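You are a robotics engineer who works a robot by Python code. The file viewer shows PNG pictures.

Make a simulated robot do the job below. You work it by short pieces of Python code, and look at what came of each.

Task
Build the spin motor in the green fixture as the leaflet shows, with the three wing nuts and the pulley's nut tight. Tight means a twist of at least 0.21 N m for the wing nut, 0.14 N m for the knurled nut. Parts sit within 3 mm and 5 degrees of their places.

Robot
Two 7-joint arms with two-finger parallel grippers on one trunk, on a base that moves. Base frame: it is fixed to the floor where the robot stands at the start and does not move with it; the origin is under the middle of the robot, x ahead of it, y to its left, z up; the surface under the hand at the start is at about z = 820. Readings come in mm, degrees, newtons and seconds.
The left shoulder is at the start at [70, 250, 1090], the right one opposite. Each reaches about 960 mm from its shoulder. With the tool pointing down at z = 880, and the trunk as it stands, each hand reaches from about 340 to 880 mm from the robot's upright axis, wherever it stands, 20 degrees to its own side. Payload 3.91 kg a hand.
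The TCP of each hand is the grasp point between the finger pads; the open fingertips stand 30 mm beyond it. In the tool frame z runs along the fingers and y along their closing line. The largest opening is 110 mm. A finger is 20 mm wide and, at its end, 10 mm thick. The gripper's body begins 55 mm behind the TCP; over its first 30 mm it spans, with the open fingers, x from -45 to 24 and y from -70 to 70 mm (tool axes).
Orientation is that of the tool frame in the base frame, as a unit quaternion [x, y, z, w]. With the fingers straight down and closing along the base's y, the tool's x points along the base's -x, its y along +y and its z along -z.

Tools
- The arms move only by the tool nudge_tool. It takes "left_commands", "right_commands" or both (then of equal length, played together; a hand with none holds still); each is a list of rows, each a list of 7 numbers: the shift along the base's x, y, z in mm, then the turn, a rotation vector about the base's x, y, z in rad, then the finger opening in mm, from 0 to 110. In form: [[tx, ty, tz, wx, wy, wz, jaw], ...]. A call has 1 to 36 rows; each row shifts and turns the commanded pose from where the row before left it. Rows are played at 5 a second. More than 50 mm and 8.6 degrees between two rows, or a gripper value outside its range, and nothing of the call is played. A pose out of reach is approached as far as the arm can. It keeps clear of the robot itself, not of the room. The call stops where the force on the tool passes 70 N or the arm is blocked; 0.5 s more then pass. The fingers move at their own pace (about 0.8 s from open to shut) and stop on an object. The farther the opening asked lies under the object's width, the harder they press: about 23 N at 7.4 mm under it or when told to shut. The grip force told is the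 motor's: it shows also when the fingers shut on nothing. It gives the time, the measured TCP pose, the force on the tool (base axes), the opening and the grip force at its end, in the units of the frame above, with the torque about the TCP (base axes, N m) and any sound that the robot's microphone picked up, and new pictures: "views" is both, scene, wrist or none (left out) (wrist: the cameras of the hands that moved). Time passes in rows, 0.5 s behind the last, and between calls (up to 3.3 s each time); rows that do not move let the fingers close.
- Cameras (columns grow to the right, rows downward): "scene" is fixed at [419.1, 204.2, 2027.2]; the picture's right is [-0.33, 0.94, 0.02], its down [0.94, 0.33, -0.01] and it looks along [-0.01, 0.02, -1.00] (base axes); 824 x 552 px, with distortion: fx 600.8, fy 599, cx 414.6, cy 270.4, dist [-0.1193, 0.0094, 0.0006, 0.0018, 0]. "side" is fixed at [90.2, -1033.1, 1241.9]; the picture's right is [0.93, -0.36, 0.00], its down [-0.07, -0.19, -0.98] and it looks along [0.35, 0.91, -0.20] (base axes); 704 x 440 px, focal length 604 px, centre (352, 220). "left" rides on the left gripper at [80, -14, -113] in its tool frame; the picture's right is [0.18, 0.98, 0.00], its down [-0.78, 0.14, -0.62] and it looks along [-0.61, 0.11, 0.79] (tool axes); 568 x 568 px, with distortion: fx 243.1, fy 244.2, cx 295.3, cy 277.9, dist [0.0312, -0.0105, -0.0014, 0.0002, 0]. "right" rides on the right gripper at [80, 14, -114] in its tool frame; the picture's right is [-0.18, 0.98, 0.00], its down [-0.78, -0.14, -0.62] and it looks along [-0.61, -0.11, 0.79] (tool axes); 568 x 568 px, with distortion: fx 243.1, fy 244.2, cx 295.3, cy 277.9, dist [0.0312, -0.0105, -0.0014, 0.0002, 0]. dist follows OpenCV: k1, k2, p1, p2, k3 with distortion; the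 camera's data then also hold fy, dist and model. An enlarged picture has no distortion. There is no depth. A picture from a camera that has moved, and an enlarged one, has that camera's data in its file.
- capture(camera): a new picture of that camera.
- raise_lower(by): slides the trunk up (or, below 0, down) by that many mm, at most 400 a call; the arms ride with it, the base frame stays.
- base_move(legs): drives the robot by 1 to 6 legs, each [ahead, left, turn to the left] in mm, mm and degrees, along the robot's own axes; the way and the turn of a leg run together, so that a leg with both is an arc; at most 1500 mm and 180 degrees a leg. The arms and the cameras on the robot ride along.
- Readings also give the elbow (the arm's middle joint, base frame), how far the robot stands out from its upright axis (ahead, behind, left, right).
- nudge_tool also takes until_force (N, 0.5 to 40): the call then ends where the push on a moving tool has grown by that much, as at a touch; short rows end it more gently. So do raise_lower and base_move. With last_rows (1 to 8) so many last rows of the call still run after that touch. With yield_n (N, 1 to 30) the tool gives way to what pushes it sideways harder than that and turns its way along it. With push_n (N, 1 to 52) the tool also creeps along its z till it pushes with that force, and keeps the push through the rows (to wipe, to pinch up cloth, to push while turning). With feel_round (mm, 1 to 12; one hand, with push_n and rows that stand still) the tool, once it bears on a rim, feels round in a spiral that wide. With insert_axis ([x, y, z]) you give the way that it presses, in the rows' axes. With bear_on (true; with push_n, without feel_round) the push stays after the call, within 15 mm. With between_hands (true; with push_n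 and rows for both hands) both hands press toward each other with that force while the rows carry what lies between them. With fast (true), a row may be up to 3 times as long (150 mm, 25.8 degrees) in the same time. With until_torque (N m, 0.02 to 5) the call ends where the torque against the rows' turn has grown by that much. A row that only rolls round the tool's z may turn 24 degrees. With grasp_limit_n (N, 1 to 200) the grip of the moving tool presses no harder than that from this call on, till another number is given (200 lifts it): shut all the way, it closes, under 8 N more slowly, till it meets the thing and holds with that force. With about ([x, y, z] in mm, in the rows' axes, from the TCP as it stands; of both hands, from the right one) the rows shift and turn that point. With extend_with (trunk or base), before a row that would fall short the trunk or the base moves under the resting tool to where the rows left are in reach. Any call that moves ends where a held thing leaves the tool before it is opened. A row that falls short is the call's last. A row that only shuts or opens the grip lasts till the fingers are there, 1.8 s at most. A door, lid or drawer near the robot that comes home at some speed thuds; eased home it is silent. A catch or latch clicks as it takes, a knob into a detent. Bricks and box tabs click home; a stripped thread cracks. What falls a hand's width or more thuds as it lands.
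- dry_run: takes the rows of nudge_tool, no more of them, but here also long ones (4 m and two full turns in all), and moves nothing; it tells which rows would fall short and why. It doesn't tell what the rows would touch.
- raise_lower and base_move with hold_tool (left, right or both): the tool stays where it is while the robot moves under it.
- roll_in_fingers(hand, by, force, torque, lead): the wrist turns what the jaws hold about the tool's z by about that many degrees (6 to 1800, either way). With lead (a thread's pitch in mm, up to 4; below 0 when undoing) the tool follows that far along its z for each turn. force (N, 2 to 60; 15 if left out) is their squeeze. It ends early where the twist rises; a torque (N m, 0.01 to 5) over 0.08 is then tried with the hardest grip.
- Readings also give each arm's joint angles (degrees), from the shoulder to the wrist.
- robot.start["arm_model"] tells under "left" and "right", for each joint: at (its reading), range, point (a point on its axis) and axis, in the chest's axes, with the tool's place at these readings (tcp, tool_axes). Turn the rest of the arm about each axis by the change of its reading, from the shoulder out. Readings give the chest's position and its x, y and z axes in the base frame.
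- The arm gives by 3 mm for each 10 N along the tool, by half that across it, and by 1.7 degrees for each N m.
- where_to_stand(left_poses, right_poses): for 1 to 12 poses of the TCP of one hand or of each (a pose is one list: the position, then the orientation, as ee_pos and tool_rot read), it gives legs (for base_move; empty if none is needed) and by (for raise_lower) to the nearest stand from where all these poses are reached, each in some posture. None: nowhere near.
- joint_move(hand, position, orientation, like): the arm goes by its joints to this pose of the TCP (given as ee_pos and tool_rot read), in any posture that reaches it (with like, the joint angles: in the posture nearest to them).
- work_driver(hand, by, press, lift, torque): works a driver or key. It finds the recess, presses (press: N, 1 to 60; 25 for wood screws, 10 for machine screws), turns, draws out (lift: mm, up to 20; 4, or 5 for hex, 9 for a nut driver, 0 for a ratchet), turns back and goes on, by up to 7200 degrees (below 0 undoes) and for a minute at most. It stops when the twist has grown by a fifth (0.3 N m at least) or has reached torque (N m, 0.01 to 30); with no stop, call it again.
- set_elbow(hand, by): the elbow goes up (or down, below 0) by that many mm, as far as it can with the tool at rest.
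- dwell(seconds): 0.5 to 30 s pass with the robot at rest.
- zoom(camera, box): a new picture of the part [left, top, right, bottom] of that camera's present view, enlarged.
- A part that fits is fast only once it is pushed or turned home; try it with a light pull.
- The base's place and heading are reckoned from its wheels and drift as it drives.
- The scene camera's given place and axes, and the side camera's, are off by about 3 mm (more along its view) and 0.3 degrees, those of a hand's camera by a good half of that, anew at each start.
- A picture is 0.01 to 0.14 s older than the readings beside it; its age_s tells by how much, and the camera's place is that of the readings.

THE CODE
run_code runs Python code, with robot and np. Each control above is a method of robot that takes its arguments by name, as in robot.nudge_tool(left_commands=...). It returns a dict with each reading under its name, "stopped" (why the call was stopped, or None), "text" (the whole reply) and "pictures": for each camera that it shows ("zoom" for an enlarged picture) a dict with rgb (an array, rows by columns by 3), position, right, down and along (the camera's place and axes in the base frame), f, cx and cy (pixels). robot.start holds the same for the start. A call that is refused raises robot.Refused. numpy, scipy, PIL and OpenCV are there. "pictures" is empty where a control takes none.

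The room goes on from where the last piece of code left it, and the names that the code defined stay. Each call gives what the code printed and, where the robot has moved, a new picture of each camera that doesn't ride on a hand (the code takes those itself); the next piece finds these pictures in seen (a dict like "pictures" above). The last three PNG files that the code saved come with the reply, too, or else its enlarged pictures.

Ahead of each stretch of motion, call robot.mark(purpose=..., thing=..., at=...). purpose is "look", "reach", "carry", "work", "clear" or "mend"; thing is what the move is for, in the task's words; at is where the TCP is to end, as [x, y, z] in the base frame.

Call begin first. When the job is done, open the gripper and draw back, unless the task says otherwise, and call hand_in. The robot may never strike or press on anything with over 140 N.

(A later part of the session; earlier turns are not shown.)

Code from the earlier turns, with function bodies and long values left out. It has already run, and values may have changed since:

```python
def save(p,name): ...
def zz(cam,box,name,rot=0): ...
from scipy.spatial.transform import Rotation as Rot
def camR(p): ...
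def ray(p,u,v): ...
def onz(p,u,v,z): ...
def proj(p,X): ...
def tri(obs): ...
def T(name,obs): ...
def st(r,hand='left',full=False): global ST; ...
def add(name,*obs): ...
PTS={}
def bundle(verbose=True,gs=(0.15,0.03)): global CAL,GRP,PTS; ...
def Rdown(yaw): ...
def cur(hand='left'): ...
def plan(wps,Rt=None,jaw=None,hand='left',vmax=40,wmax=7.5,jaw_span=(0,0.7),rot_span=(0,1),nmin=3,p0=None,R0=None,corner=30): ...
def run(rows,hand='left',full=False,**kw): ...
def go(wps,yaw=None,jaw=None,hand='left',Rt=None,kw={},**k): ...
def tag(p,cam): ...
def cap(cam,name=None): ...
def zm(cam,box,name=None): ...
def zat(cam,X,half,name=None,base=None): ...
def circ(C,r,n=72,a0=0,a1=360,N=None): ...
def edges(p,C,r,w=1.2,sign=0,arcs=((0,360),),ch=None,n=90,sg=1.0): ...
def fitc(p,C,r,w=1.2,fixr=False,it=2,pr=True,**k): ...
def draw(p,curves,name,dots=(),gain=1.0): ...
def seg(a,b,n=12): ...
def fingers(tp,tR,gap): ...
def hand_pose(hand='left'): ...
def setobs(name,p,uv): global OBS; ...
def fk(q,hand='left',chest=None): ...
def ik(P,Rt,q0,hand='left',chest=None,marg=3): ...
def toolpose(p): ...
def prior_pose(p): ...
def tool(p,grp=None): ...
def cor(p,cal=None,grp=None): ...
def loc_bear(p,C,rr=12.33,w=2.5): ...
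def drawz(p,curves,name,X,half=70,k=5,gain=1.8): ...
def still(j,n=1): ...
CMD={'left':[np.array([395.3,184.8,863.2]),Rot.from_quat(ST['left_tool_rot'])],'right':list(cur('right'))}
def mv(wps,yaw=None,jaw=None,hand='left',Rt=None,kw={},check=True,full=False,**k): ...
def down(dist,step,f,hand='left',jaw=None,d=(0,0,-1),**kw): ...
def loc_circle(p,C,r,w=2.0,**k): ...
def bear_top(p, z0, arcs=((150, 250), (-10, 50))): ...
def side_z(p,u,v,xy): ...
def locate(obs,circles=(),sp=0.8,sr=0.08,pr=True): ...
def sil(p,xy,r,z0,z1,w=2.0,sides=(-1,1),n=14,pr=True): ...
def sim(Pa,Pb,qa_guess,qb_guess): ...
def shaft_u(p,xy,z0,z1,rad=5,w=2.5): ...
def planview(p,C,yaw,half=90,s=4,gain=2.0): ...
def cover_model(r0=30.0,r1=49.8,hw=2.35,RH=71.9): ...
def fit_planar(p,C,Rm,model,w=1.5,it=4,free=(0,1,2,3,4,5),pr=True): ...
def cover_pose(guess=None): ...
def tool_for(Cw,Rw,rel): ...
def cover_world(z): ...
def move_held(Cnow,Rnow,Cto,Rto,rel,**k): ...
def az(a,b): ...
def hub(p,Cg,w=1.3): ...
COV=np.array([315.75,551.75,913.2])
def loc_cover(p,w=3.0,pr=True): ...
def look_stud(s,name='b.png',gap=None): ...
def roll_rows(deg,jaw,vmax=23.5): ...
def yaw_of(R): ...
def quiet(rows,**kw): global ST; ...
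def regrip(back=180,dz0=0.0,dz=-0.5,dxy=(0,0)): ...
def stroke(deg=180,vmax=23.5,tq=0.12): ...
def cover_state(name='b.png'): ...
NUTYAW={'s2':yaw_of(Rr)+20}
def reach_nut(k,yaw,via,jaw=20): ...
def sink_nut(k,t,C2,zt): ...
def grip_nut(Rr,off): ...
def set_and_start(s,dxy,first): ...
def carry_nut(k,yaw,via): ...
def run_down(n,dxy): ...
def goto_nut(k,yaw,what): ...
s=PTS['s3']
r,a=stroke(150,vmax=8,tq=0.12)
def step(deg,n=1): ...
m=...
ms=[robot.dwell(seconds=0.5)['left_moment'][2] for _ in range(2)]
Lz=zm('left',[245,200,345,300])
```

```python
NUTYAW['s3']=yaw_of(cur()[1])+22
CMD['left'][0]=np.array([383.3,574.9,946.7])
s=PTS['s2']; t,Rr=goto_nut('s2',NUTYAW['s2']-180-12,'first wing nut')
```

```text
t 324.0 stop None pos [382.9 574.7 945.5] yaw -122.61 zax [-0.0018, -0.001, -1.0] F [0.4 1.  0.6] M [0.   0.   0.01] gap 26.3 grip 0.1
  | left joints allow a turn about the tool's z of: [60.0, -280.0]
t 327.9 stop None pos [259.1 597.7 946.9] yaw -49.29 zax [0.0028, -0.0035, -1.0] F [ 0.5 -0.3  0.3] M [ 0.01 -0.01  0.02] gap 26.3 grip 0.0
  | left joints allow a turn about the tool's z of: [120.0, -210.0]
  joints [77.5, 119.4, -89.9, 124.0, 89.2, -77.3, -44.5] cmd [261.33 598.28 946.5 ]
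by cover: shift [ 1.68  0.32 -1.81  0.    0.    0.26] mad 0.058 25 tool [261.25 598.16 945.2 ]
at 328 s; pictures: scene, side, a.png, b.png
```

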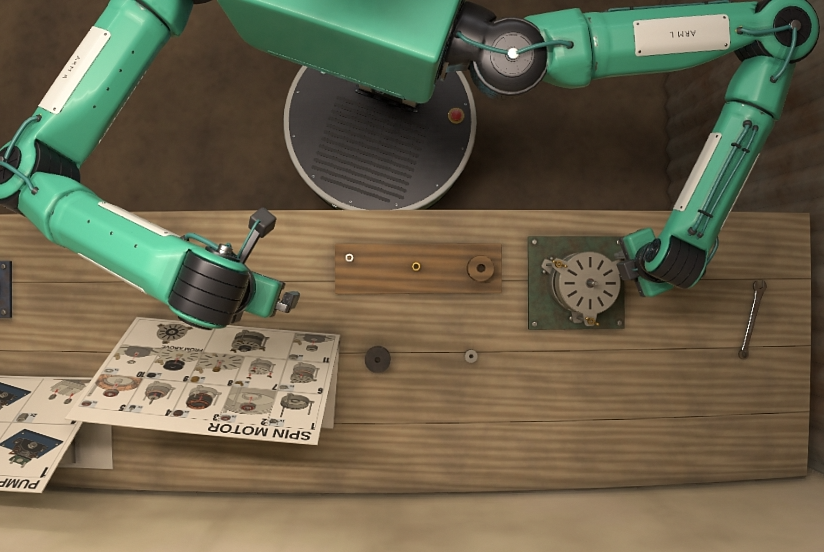

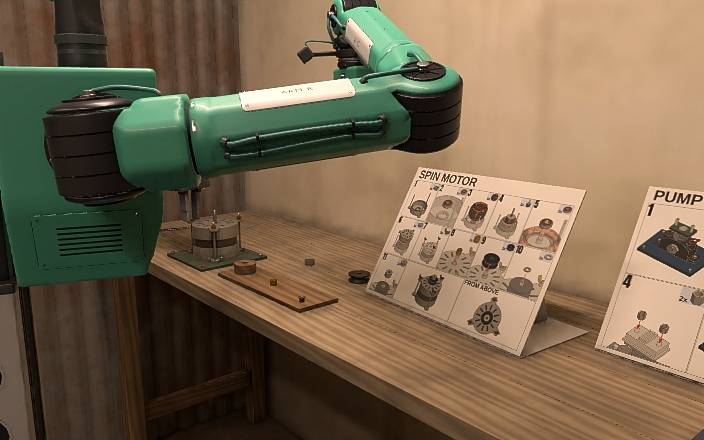

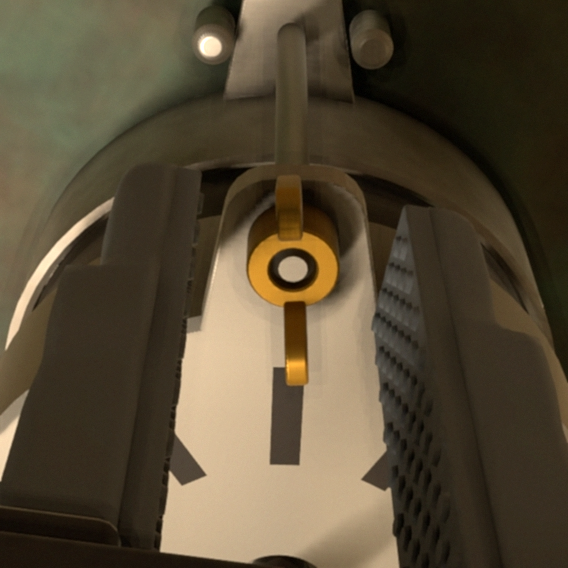

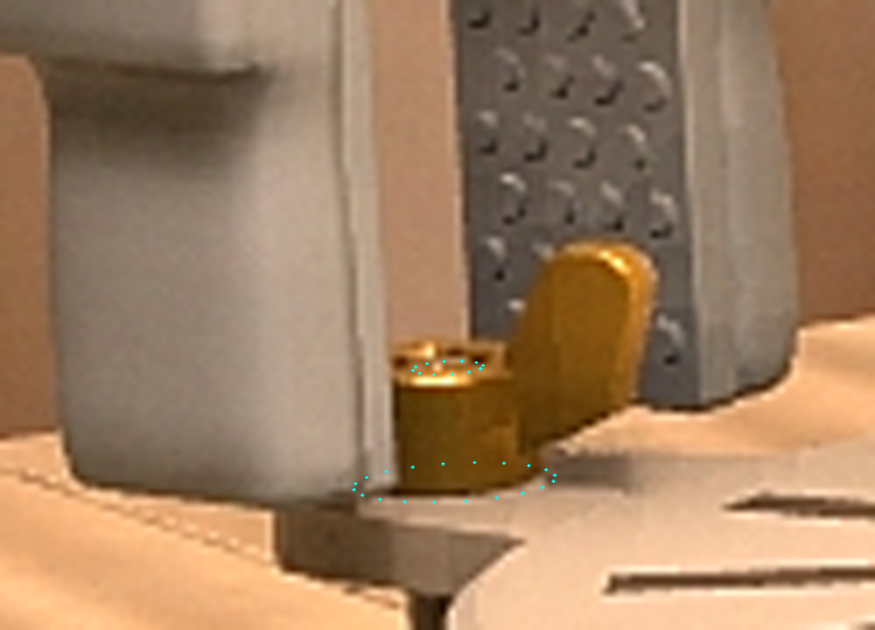

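```python
robot.mark(purpose='work',thing='tighten the first wing nut',at=[float(s[0]),float(s[1]),946.5])
r=quiet(still(0,1)); print(r['left_finger_gap'],r['left_ft_force'],r['left_moment'])
r,a=stroke(110,vmax=8,tq=0.14)
def tighten(target=0.30,first=18,jmin=-165):
    m=step(first,4); hist=[m]
    for i in range(6):
        if m>=target and (len(hist)<2 or hist[-2]>=target-0.08): break
        if ST['left_joint angles'][6]-6<jmin: print('wrist at its end'); break
        m=step(6,2); hist.append(m)
    return hist
if r['stopped'] and r['left_joint angles'][6]>-140:
    print('yaw %.1f'%yaw_of(cur()[1])); print(tighten())
print(ST['left_joint angles'])
Lz=zm('left',[245,200,345,300]); save(np.clip(Lz['rgb']*1.8,0,255),'a.png'); D33=cover_state()
```

```text
11.5 [-0.5, 0.1, 0.4] [0.02, -0.02, 0.01]
  | stopped in row 4 (left hand): the torque grew by the amount asked; the commanded pose is now the measured one
t 329.8 turned 20 z [259.6, 597.4, 947.0] F [-1.3, -1.2, 0.3] M [0.02, -0.04, -0.06] gap 11.4 j7 -64.3 stopped in row 4 (left hand): the torque grew by the amount asked; the commanded pose is now the measured one
yaw -69.2
t 331.1 yaw -86.9 M [-0.02, 0.0, 0.22] F [-3.1, 0.7, -0.2] gap 11.5 grip 23.3
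t 331.8 yaw -92.9 M [0.02, 0.0, 0.28] F [-1.4, 1.8, 0.9] gap 11.5 grip 23.3
t 332.5 yaw -98.4 M [0.05, 0.13, 0.25] F [-0.6, -2.2, -0.1] gap 11.5 grip 23.0
t 333.2 yaw -104.5 M [0.04, 0.06, 0.3] F [0.6, -2.3, -0.1] gap 11.6 grip 23.3
[0.22, 0.28, 0.25, 0.3]
[75.4, 119.2, -88.3, 124.0, 89.7, -76.9, -99.6]
at 333 s; pictures: scene, side, a.png, b.png
```

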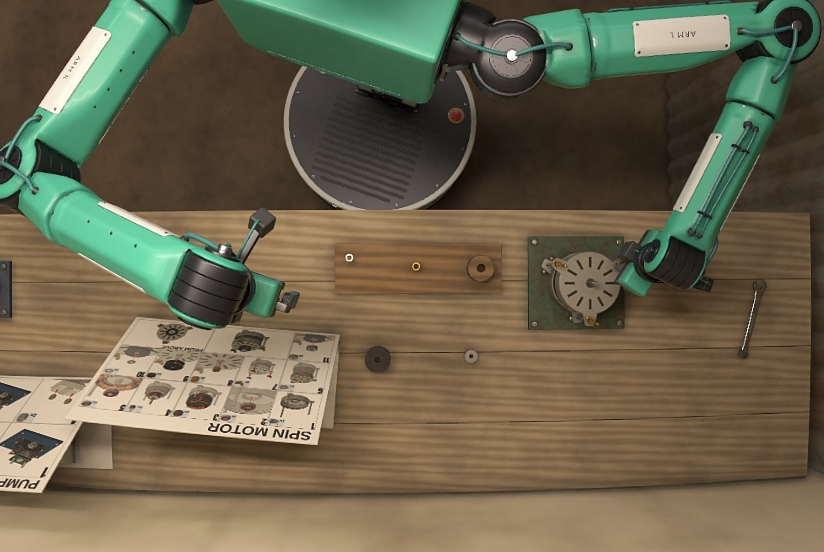

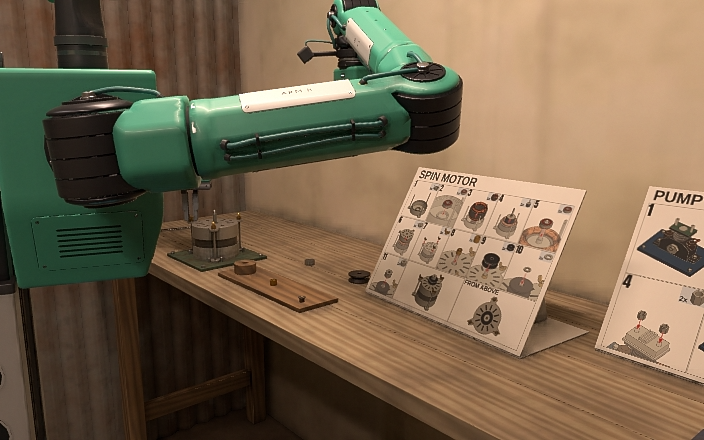

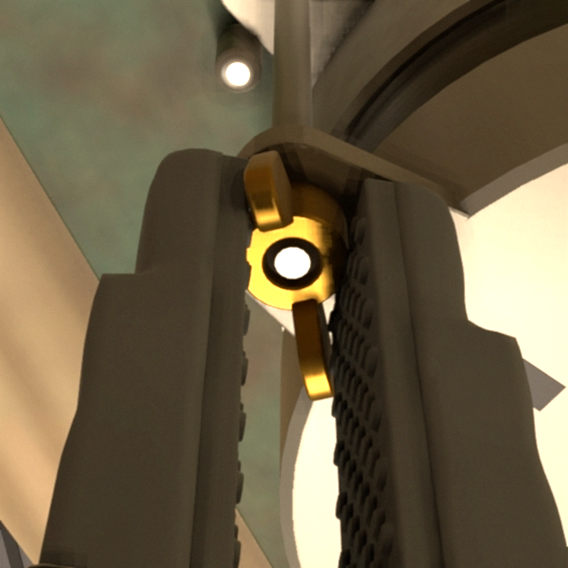

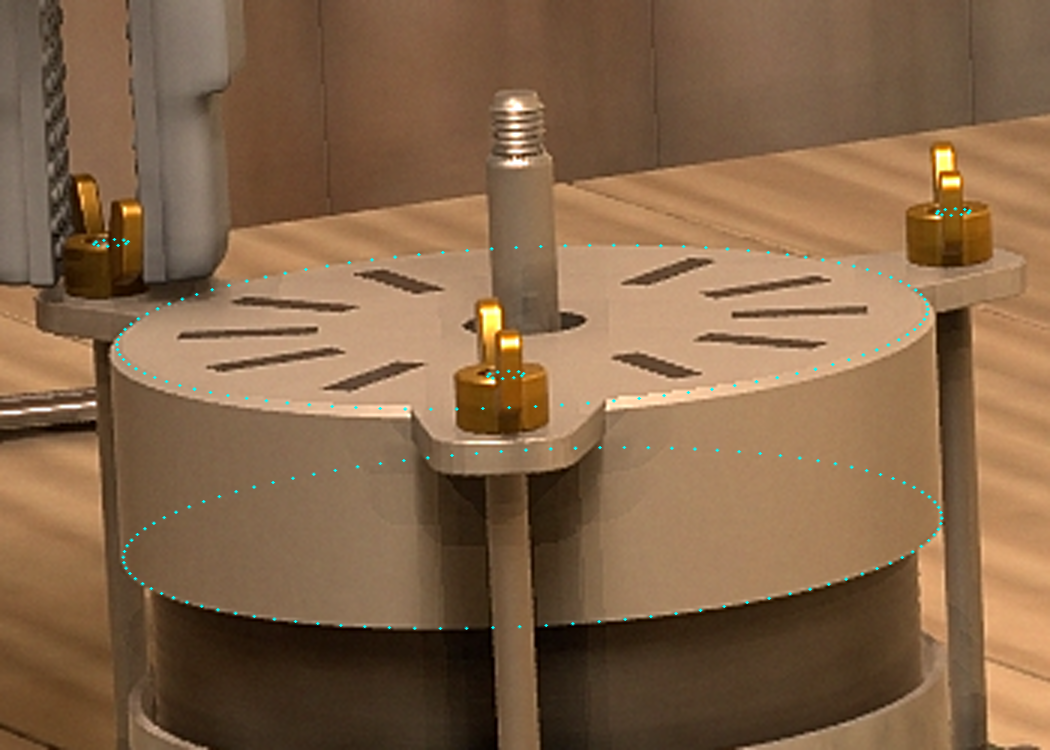

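```python
NUTYAW['s2']=yaw_of(cur()[1])+22
CMD['left'][0]=np.array([261.2,598.2,946.8])
s=PTS['s1']; t,Rr=goto_nut('s1',NUTYAW['s1']-15,'third wing nut')
```

```text
t 334.0 stop None pos [259.1 599.1 946.2] yaw -105.11 zax [0.0, 0.0, -1.0] F [0.  0.1 0.5] M [-0.01 -0.02  0.02] gap 26.6 grip 0.2
  | left joints allow a turn about the tool's z of: [70.0, -270.0]
t 337.1 stop None pos [299.4 479.9 945.7] yaw -106.67 zax [-0.0024, 0.0032, -1.0] F [ 0.1  0.3 -0.4] M [ 0.01 -0.01  0.05] gap 26.6 grip 0.1
  | left joints allow a turn about the tool's z of: [90.0, -250.0]
  joints [73.5, 107.8, -84.9, 136.0, 85.6, -79.2, -77.8] cmd [302.43 481.4  946.5 ]
by cover: shift [1.87 1.67 0.01 0.   0.   0.22] mad 0.060 137 tool [302.04 481.48 946.56]
at 337 s; pictures: scene, side, a.png, b.png
```

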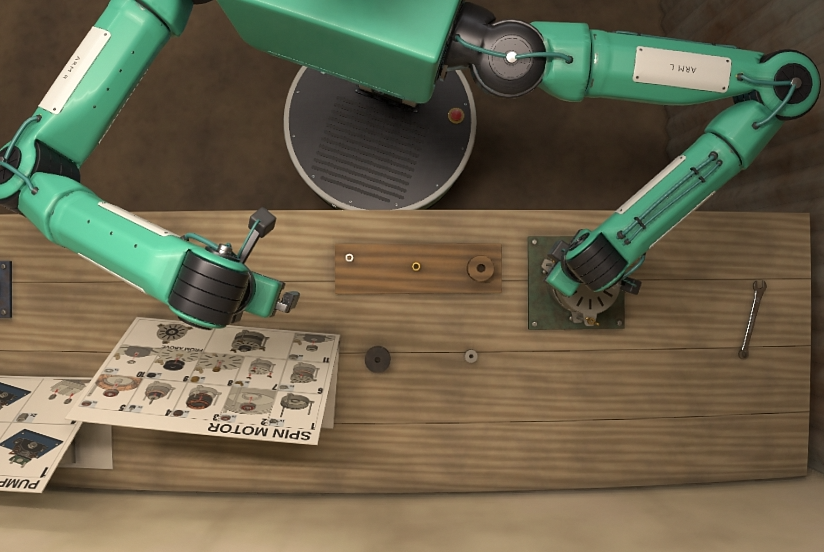

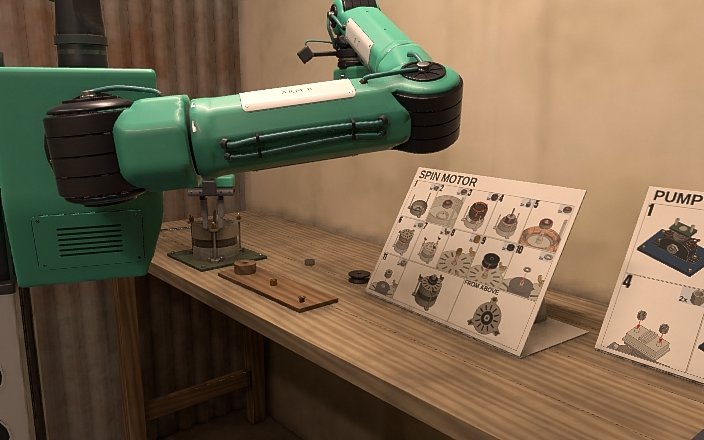

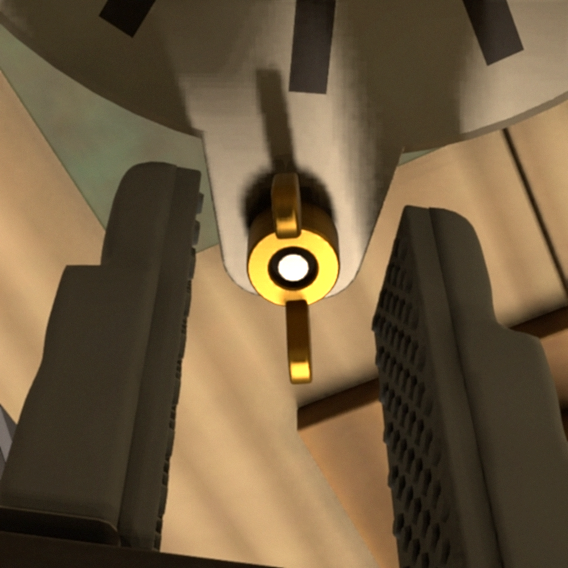

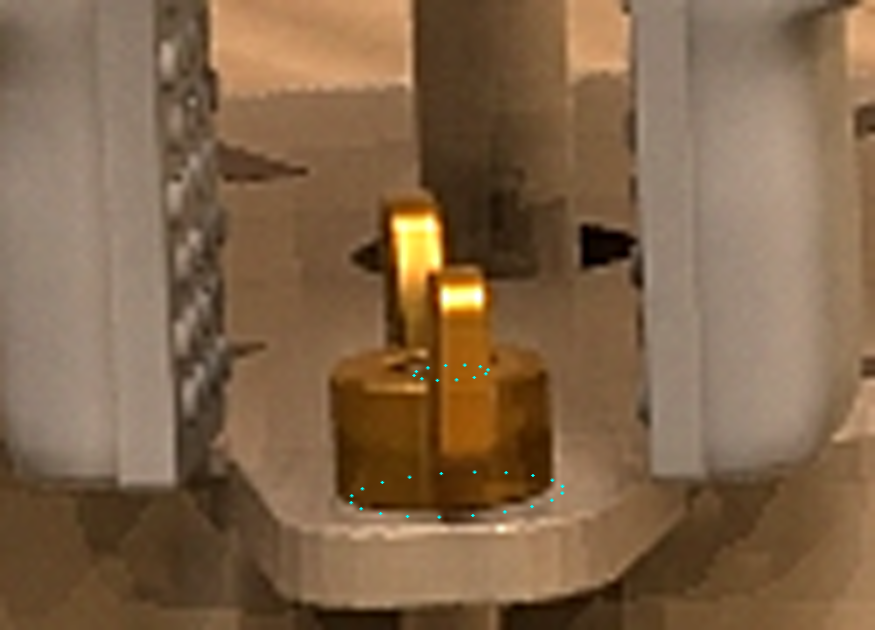

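```python
robot.mark(purpose='work',thing='tighten the third wing nut',at=[float(s[0]),float(s[1]),946.5])
r=quiet(still(0,1)); print(r['left_finger_gap'],r['left_ft_force'],r['left_moment'])
m=step(12,3)
print(tighten(first=20))
print(ST['left_joint angles'])
Lz=zm('left',[245,200,345,300]); save(np.clip(Lz['rgb']*1.8,0,255),'a.png'); D33=cover_state()
```

```text
11.4 [1.2, 0.3, -0.1] [0.02, 0.0, -0.01]
t 338.5 yaw -118.2 M [0.03, -0.03, 0.25] F [1.1, -1.2, 0.6] gap 11.3 grip 22.8
t 339.7 yaw -138.2 M [-0.02, -0.03, 0.38] F [-2.0, 0.3, -0.8] gap 11.4 grip 22.8
[0.38]
[73.5, 107.8, -84.9, 135.9, 85.8, -79.0, -109.5]
at 340 s; pictures: scene, side, a.png, b.png
```

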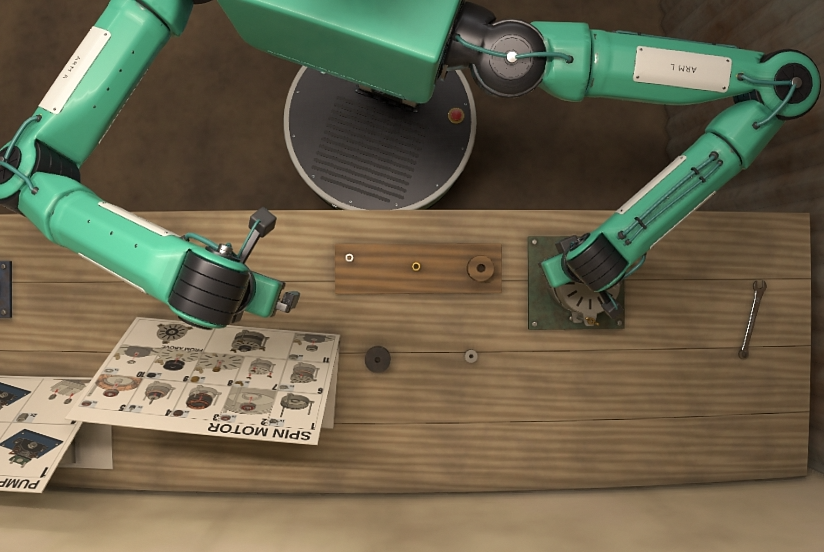

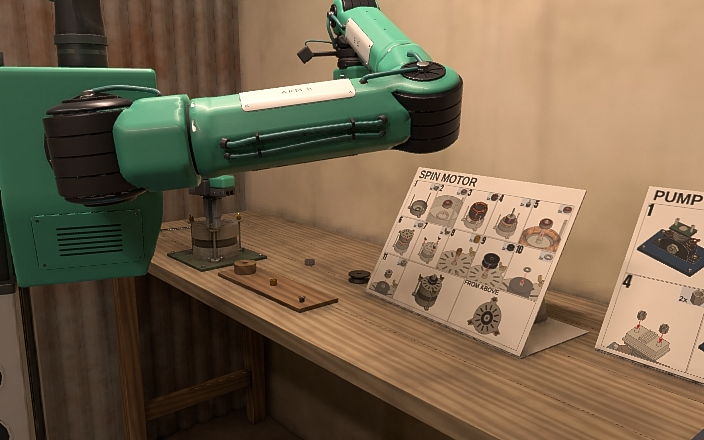

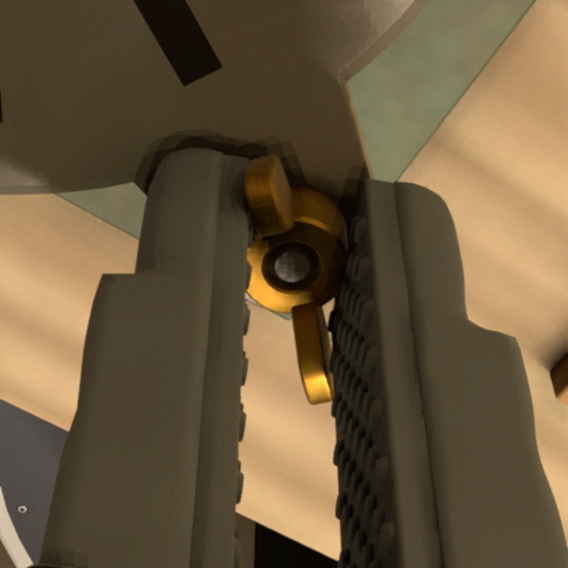

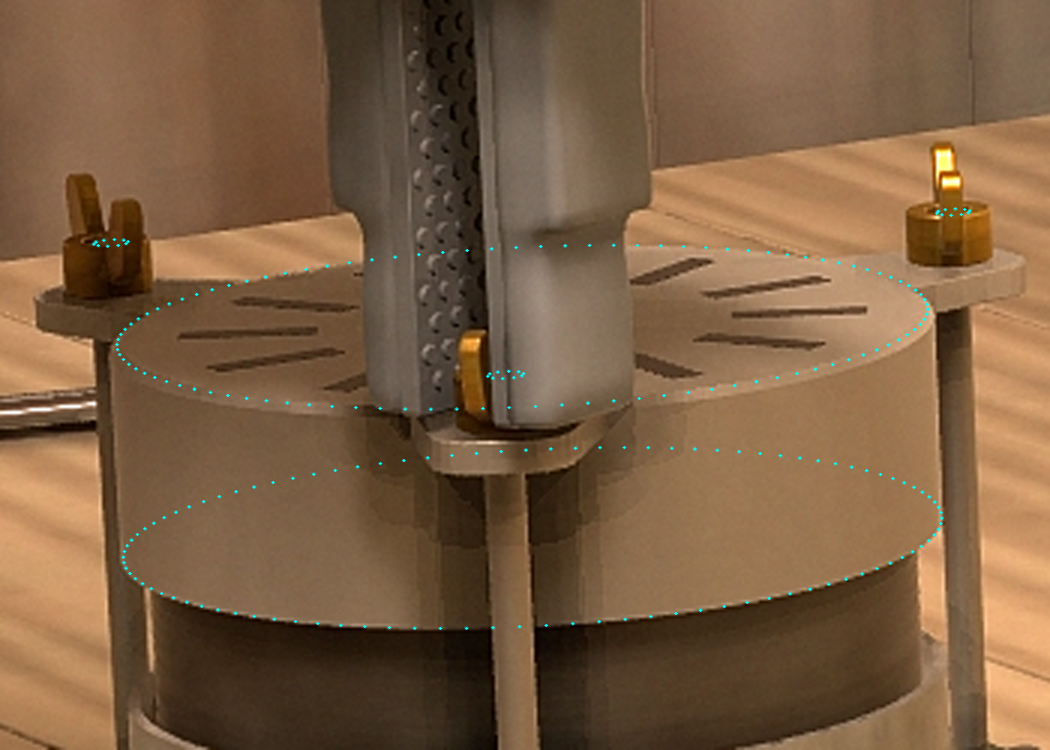

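```python
robot.mark(purpose='clear',thing='third wing nut',at=[float(s[0]),float(s[1]),985])
r=run(still(26,1))
CMD['left']=[np.array([302.2,481.4,946.8]),Rdown(yaw_of(cur()[1]))]
w=PTS['spacer']; print(w); robot.mark(purpose='reach',thing='spacer',at=[float(w[0]),float(w[1]),865.7])
c=CMD['left'][0]
r=mv([[c[0],c[1],990],[330,400,985],[w[0],w[1],910],[w[0],w[1],884]],-10,26,corner=15,rot_span=(0.14,0.9),vmax=34,wmax=8.3)
print(ST['left_elbow'])
La=zm('left',[245,190,345,290]); t,Rr=tool(La); print(t)
C,r_,_=fitc(La,w,7.6,w=1.8,it=4,sign=-1,ch=[1,0.5,-0.5]); print(Rr.inv().apply(C-t)); Ci=fitc(La,C,5.5,w=1.0,it=3,sign=1,ch=[1,0.5,-0.5])[0]
draw(La,[circ(C,r_,30)]+fingers(t,Rr,26),'a.png',gain=1.5)
D34=zat('side',[400,230,850],37); drawz(D34,fingers(t,Rr,26)+[circ(w,7.6,20)],'b.png',w+[0,0,8],half=60,k=5,gain=2.5)
```

```text
t 340.2 stop None pos [301.8 479.7 945.2] yaw -138.78 zax [-0.0019, -0.0007, -1.0] F [ 0.   0.3 -0.3] M [-0.02 -0.01  0.03] gap 25.4 grip 0.1
  | left joints allow a turn about the tool's z of: [60.0, -280.0]
[392.21 232.   841.24]
t 345.4 stop None pos [390.  232.1 884.2] yaw -10.10 zax [-0.0043, -0.0036, -1.0] F [-0.5  0.6 -0.2] M [-0.01  0.03  0.03] gap 25.4 grip 0.1
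  | left joints allow a turn about the tool's z of: [240.0, -110.0]
  joints [67.6, 59.4, -84.8, 134.6, 72.2, -87.8, 64.9] cmd [392.21 232.   884.  ]
[273.7, 584.1, 1096.4]
[390.89 231.63 884.03]
fit [392.42 230.57 841.24] r 7.65 mad 0.04 n 90 uv [283.52 258.74]
[-1.9  -0.62 42.78]
fit [392.54 230.54 841.24] r 5.62 mad 0.06 n 90 uv [283.27 259.61]
at 345 s; pictures: scene, side, a.png, b.png
```

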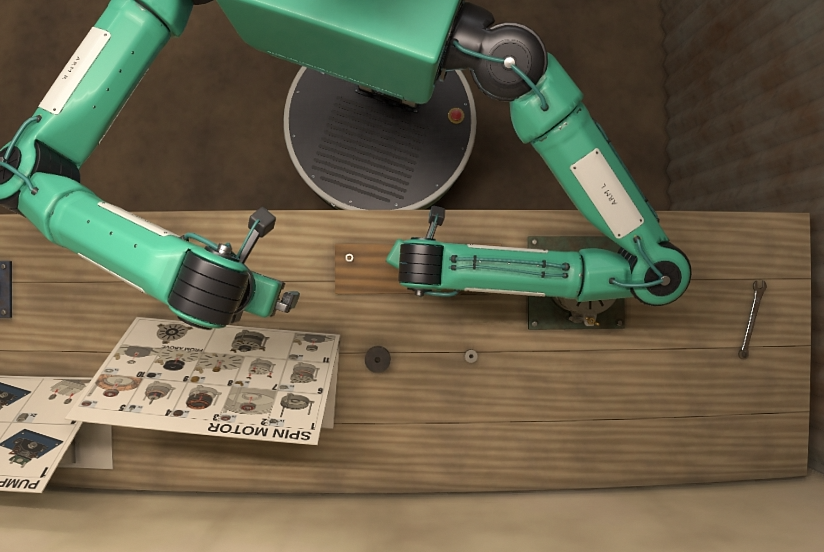

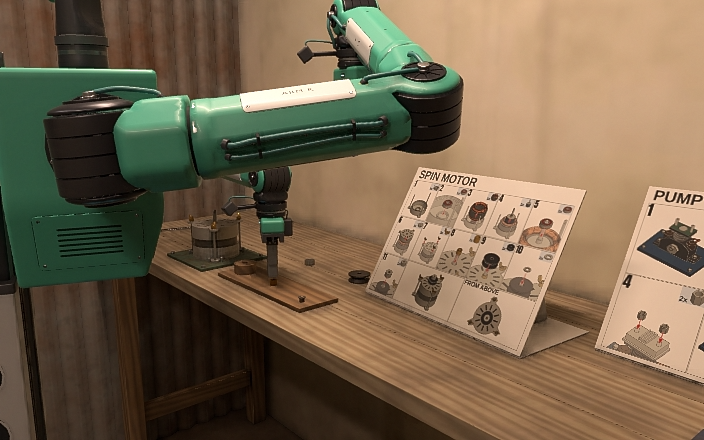

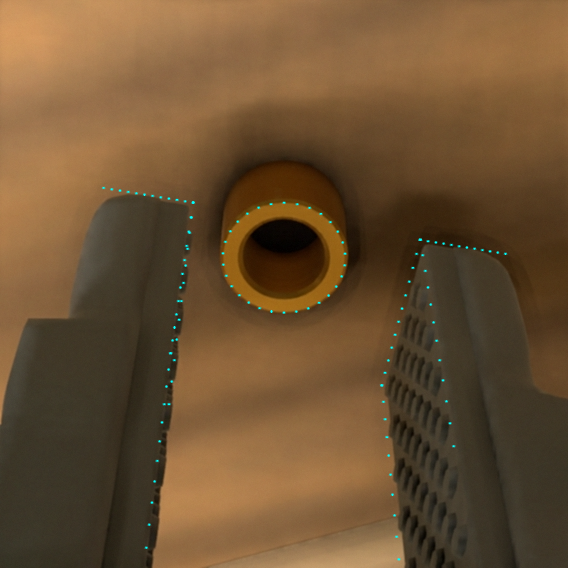

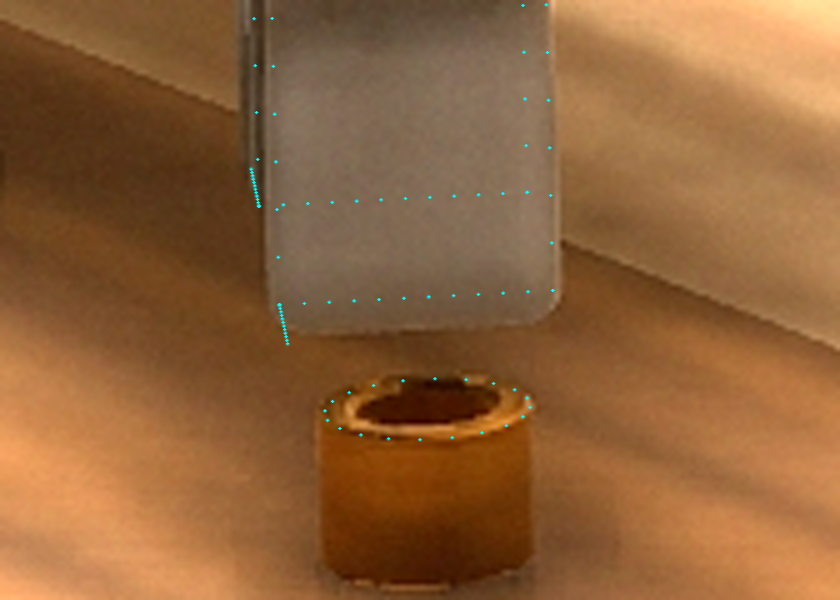

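```python
CMD['left'][0]=t.copy(); tg=t+0.6*(C-t)
r=mv([[tg[0],tg[1],876],[tg[0],tg[1],865.6]],jaw=22,vmax=8)
r=run(still(5,1))
La=zm('left',[245,200,345,300]); t,Rr=tool(La); print(t)
D34=zat('side',[400,230,850],37); drawz(D34,fingers(t,Rr,15)+[circ(w,7.6,20)],'c.png',w+[0,0,3],half=50,k=5,gain=2.5)
y=yaw_of(Rr)
def free_circle(p,Cg,r_true,w=2.0,**k):
    C,r_,uv=fitc(p,Cg,r_true,w=w,it=4,pr=False,**k); o=cor(p)['position']; C2=o+(C-o)*r_true/r_; t,Rr=tool(p)
    print('at given z',Rr.inv().apply(C-t),'r %.2f'%r_,'by size',Rr.inv().apply(C2-t)); return C,C2
C,C2=free_circle(La,[t[0],t[1],841.24],5.6,w=1.5,sign=1,ch=[1,0.5,-0.5]); NT=Rr.inv().apply(C-t)
CMD['left'][0]=np.array([392.2,232.0,865.7])-Rr.apply([NT[0],0,0])
robot.mark(purpose='carry',thing='spacer onto the shaft',at=[315.6,551.6,945.4])
c=CMD['left'][0]; Rt=Rdown(35); o=Rt.apply([NT[0],NT[1],0]); AX=np.array([315.6,551.6]); zf=947.8+NT[2]+12.2+6
r=mv([[c[0],c[1],900],[345,420,zf+14],[AX[0]-o[0],AX[1]-o[1],zf+14],[AX[0]-o[0],AX[1]-o[1],zf]],35,corner=25,vmax=34)
La=zm('left',[150,40,450,340]); t,Rr=loc_cover(La); nb=t+Rr.apply(NT+[0,0,12.2]); print('spacer bottom',nb)
draw(La,[circ([*AX,947.8],2.9,12),circ([*AX,938],4.8,16),circ(COV,8.6,24)],'a.png',gain=1.5)
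D35=zat('side',[316,552,945],37); drawz(D35,fingers(t,Rr,15)+[circ([*AX,947.8],2.9,12),circ(nb,7.65,20)],'b.png',[*AX,950],half=50,k=6,gain=2.2)
sil(D35,AX,4.8,918,934,w=2)
```

```text
t 346.5 stop None pos [390.  232.8 865.6] yaw -10.10 zax [0.002, -0.0002, -1.0] F [ 0.7 -0.6  0.3] M [ 0.03  0.   -0.01] gap 21.7 grip 0.1
  | left joints allow a turn about the tool's z of: [240.0, -110.0]
  joints [65.6, 59.0, -86.0, 133.6, 69.1, -86.4, 64.7] cmd [391.81 230.99 865.6 ]
t 347.1 stop None pos [391.5 231.  865.5] yaw -10.10 zax [0.0, 0.0, -1.0] F [ 0.4 -0.4  0.7] M [0.   0.   0.02] gap 14.3 grip 21.2
  | left joints allow a turn about the tool's z of: [240.0, -110.0]
[391.9  230.57 866.29]
at given z [-1.67  0.13 25.05] r 5.61 by size [-1.53  0.11 24.81]
t 350.6 stop None pos [315.1 551.5 989.6] yaw 34.91 zax [-0.0032, -0.0031, -1.0] F [-0.2  0.3  0.3] M [-0.04  0.   -0.03] gap 14.3 grip 21.1
  | left joints allow a turn about the tool's z of: [220.0, -120.0]
  joints [74.2, 110.4, -78.1, 125.9, 92.8, -84.5, 50.8] cmd [314.31 550.53 991.05]
by cover: shift [0.29 0.06 0.33 0.   0.   0.2 ] mad 0.092 153 tool [316.31 550.91 990.82]
spacer bottom [317.5  551.88 953.56]
sil z 918 934 {-1: np.float64(0.3), 1: np.float64(0.25)} mid 0.28 rt [ 0.99 -0.14]
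at 351 s; pictures: scene, side, c.png, a.png, b.png
```

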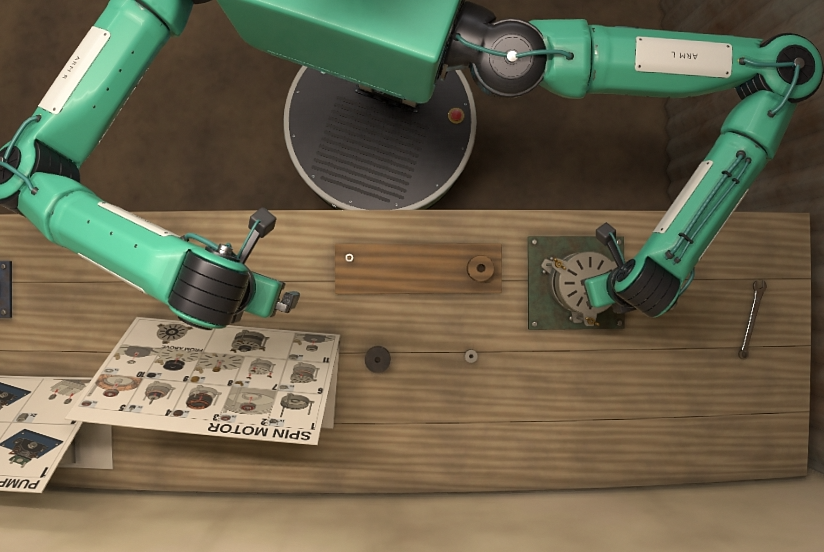

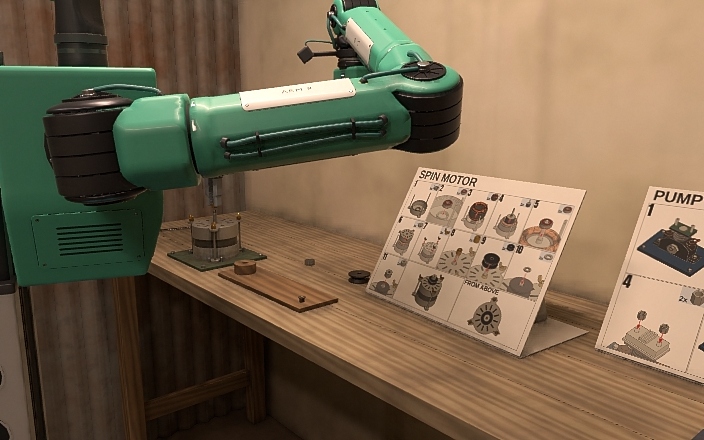

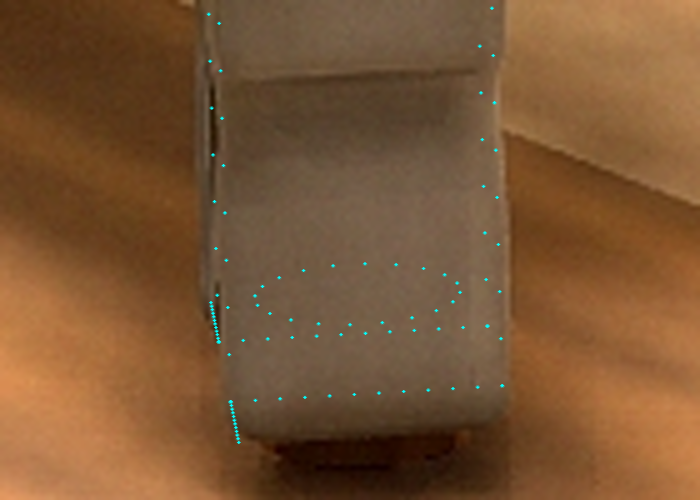

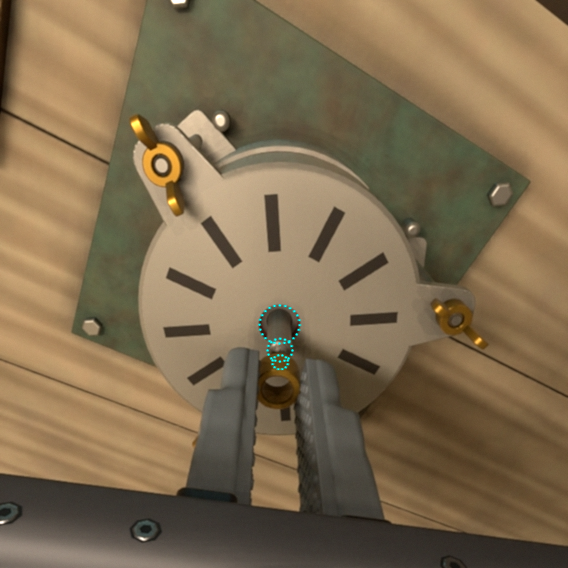

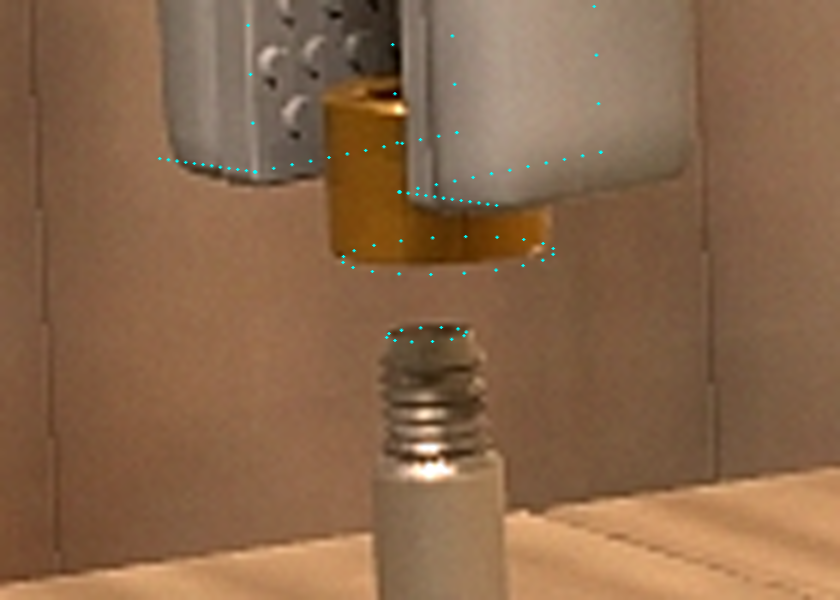

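```python
CMD['left'][0]=np.array([316.3,550.9,990.2])
r=mv([CMD['left'][0]+[-0.75,0.33,-3]],vmax=3,nmin=2)
r=down(38,4,6)
if r['stopped'] is None: r=down(10,1.2,7)
La=zm('left',[150,90,450,390]); t,Rr=loc_cover(La); save(np.clip(La['rgb']*1.5,0,255),'a.png')
D36=zat('side',[316,552,925],37); drawz(D36,[circ([*AX,920.9],7.65,20),circ([*AX,913.2],8.6,20)],'b.png',[*AX,925],half=50,k=6,gain=2.2)
```

```text
t 351.1 stop None pos [315.3 550.  987. ] yaw 34.91 zax [-0.0032, -0.0031, -1.0] F [ 0.1  0.1 -0.3] M [-0.02 -0.02  0.02] gap 14.3 grip 20.9
  | left joints allow a turn about the tool's z of: [220.0, -120.0]
  joints [74.0, 110.5, -78.4, 126.0, 92.5, -84.0, 50.8] cmd [315.55 551.23 987.2 ]
t 353.5 stop None pos [314.  550.9 949.8] yaw 34.80 zax [-0.0019, -0.0006, -1.0] F [0.  0.5 0.4] M [0.05 0.02 0.02] gap 14.1 grip 21.3
  | left joints allow a turn about the tool's z of: [220.0, -120.0]
t 355.7 stop stopped in row 8 (left hand): the force on the tool changed by as much as was asked; the commanded pose now lies on the row's line, as far along as the tool got pos [313.  550.6 945.1] yaw 34.91 zax [0.0, 0.0, -1.0] F [-0.1 -0.1  0.1] M [-0.01  0.01 -0.03] gap 14.1 grip 20.7
  | left joints allow a turn about the tool's z of: [220.0, -120.0]
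  | stopped in row 8 (left hand): the force on the tool changed by as much as was asked; the commanded pose now lies on the row's line, as far along as the tool got
by cover: shift [1.42 0.38 0.47 0.   0.   0.21] mad 0.061 152 tool [315.29 550.84 945.47]
at 356 s; pictures: scene, side, a.png, b.png
```

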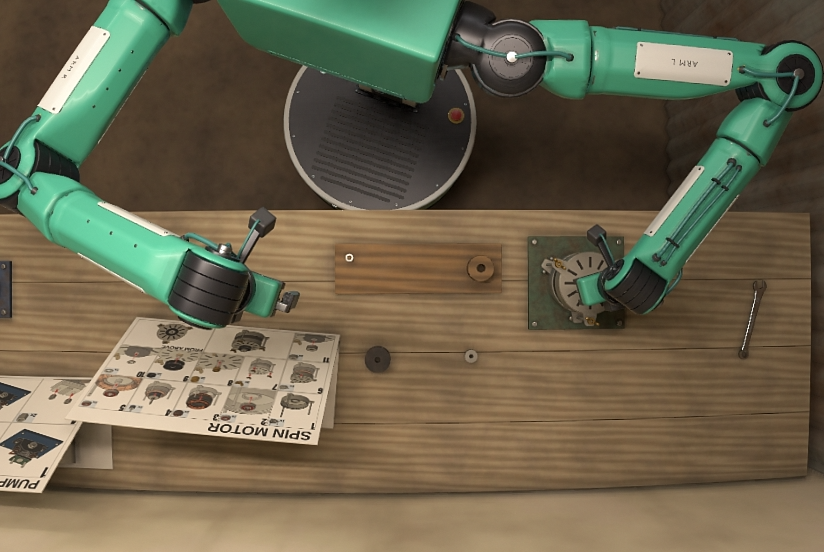

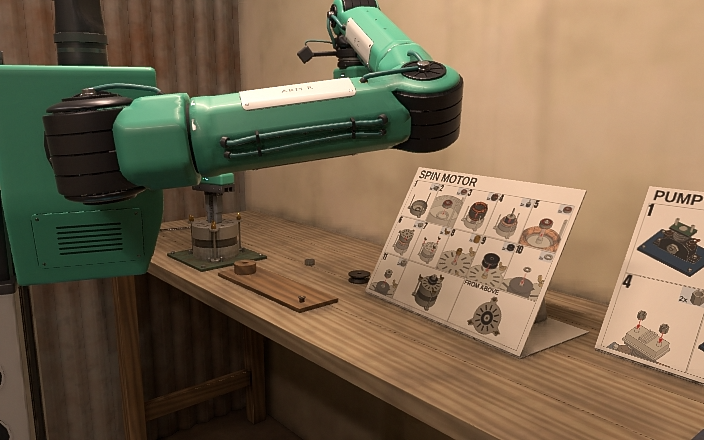

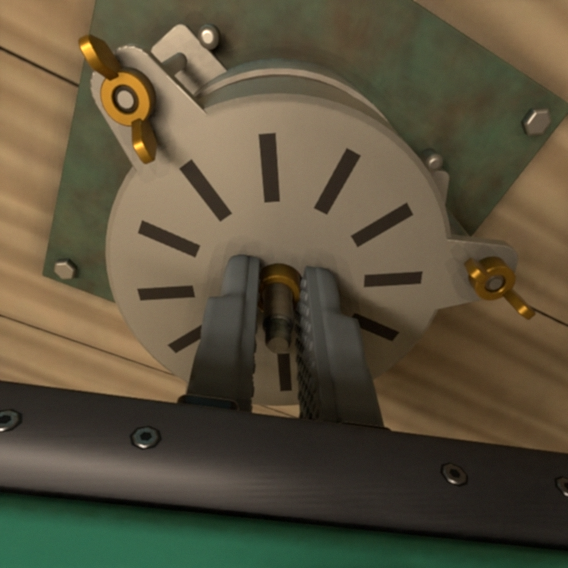

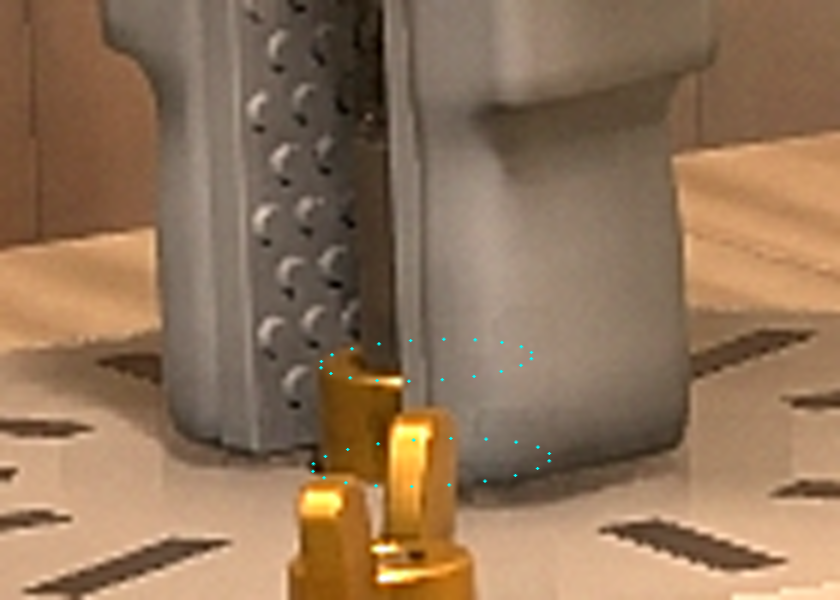

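```python
sc=tag(dict(robot.start['pictures']['scene']),'scene'); sd=tag(dict(robot.start['pictures']['side']),'side')
sd2=cap('side')
U=np.array([-0.332,0.943]);W=np.array([0.943,0.332])
for nm,a,b in (('low',(340,335),(366,291)),('top',(319,445),(417,167))):
    X,e=tri([(cor(sc),*a),(cor(sd2),*b)]); print(nm,X,e,'u',X[:2]@U,'w',X[:2]@W)
P=PTS['pul']; print(P,P[:2]@U,P[:2]@W)
S10=zat('scene',P,46); C,r_,_=fitc(S10,P,25.8,w=2,it=3,sign=1); print(fitc(S10,C,5.6,w=1.5,it=3,sign=0))
D37=zat('side',P,37); drawz(D37,[circ(P,25.8,60),circ(P-[0,0,17],25.8,60),circ(P,5.6,20)],'a.png',P-[0,0,8],half=60,k=5,gain=3)
```

```text
low [572.59 133.22 824.23] [0.54 0.54] u -64.47627048760842 w 584.1802536449593
top [ 714.42  174.47 1084.89] [1.85 1.85] u -72.66529227827317 w 731.6240126111107
[592.67 220.41 837.86] 11.081273564849056 632.0689095181451
fit [591.96 221.28 837.86] r 27.08 mad 0.15 n 63 uv [416.98 268.99]
fit [593.11 220.64 837.86] r 5.85 mad 0.06 n 90 uv [414.06 271.59]
(array([593.11, 220.64, 837.86]), np.float64(5.849366439730173), array([414.06, 271.59]))
at 356 s; pictures: a.png
```

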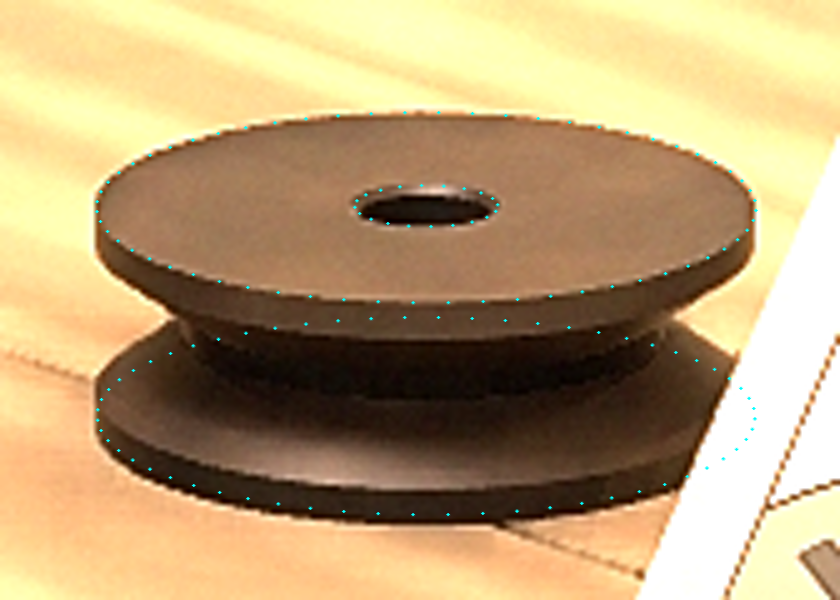

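```python
robot.mark(purpose='clear',thing='spacer',at=[315.3,550.8,995])
CMD['left'][0]=np.array([315.3,550.8,945.1])
r=run(still(26,1))
P=np.array([592.9,220.5,837.9]); robot.mark(purpose='reach',thing='pulley',at=[592.9,220.5,851.8])
c=CMD['left'][0]
r=mv([[c[0],c[1],1000],[440,400,1000],[P[0],P[1]+5,930],[P[0],P[1],878]],-70.6,66,corner=18,rot_span=(0.12,0.75),jaw_span=(0.15,0.7),vmax=34,wmax=8)
print(ST['left_elbow'])
La=zm('left',[215,155,375,315]); t,Rr=tool(La); print(t)
C,r_,_=fitc(La,P,5.8,w=2,it=4,sign=0); print(Rr.inv().apply(C-t)); Co,ro,_=fitc(La,C,25.8,w=1.5,it=3,sign=1,arcs=((-150,10),))
draw(La,[circ(C,r_,30),circ(C,25.8,80)]+fingers(t,Rr,66),'a.png',gain=2.2)
D34=zat('side',P+[0,0,15],37); drawz(D34,fingers(t,Rr,66)+[circ(P,25.8,40)],'b.png',P+[0,0,5],half=80,k=4,gain=2.5)
```

```text
t 356.2 stop None pos [313.4 550.3 945.3] yaw 35.38 zax [-0.0019, -0.0006, -1.0] F [0.7 0.3 0.3] M [0.   0.   0.05] gap 26.1 grip 0.1
  | left joints allow a turn about the tool's z of: [220.0, -120.0]
t 361.3 stop None pos [591.  218.4 877.4] yaw -70.46 zax [-0.0016, 0.0012, -1.0] F [-0.1 -0.4 -0.8] M [0.01 0.   0.02] gap 65.2 grip 0.1
  | left joints allow a turn about the tool's z of: [150.0, -190.0]
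  joints [72.0, 43.3, -81.9, 98.9, 76.3, -87.7, -15.5] cmd [592.9 220.5 878. ]
[361.2, 512.5, 1089.1]
[591.29 218.69 878.18]
fit [592.48 219.42 837.9 ] r 5.66 mad 0.07 n 75 uv [295.66 282.69]
[ 0.26  1.37 40.28]
fit [592.41 219.69 837.9 ] r 25.74 mad 0.02 n 39 uv [296.03 281.46]
at 361 s; pictures: scene, side, a.png, b.png
```

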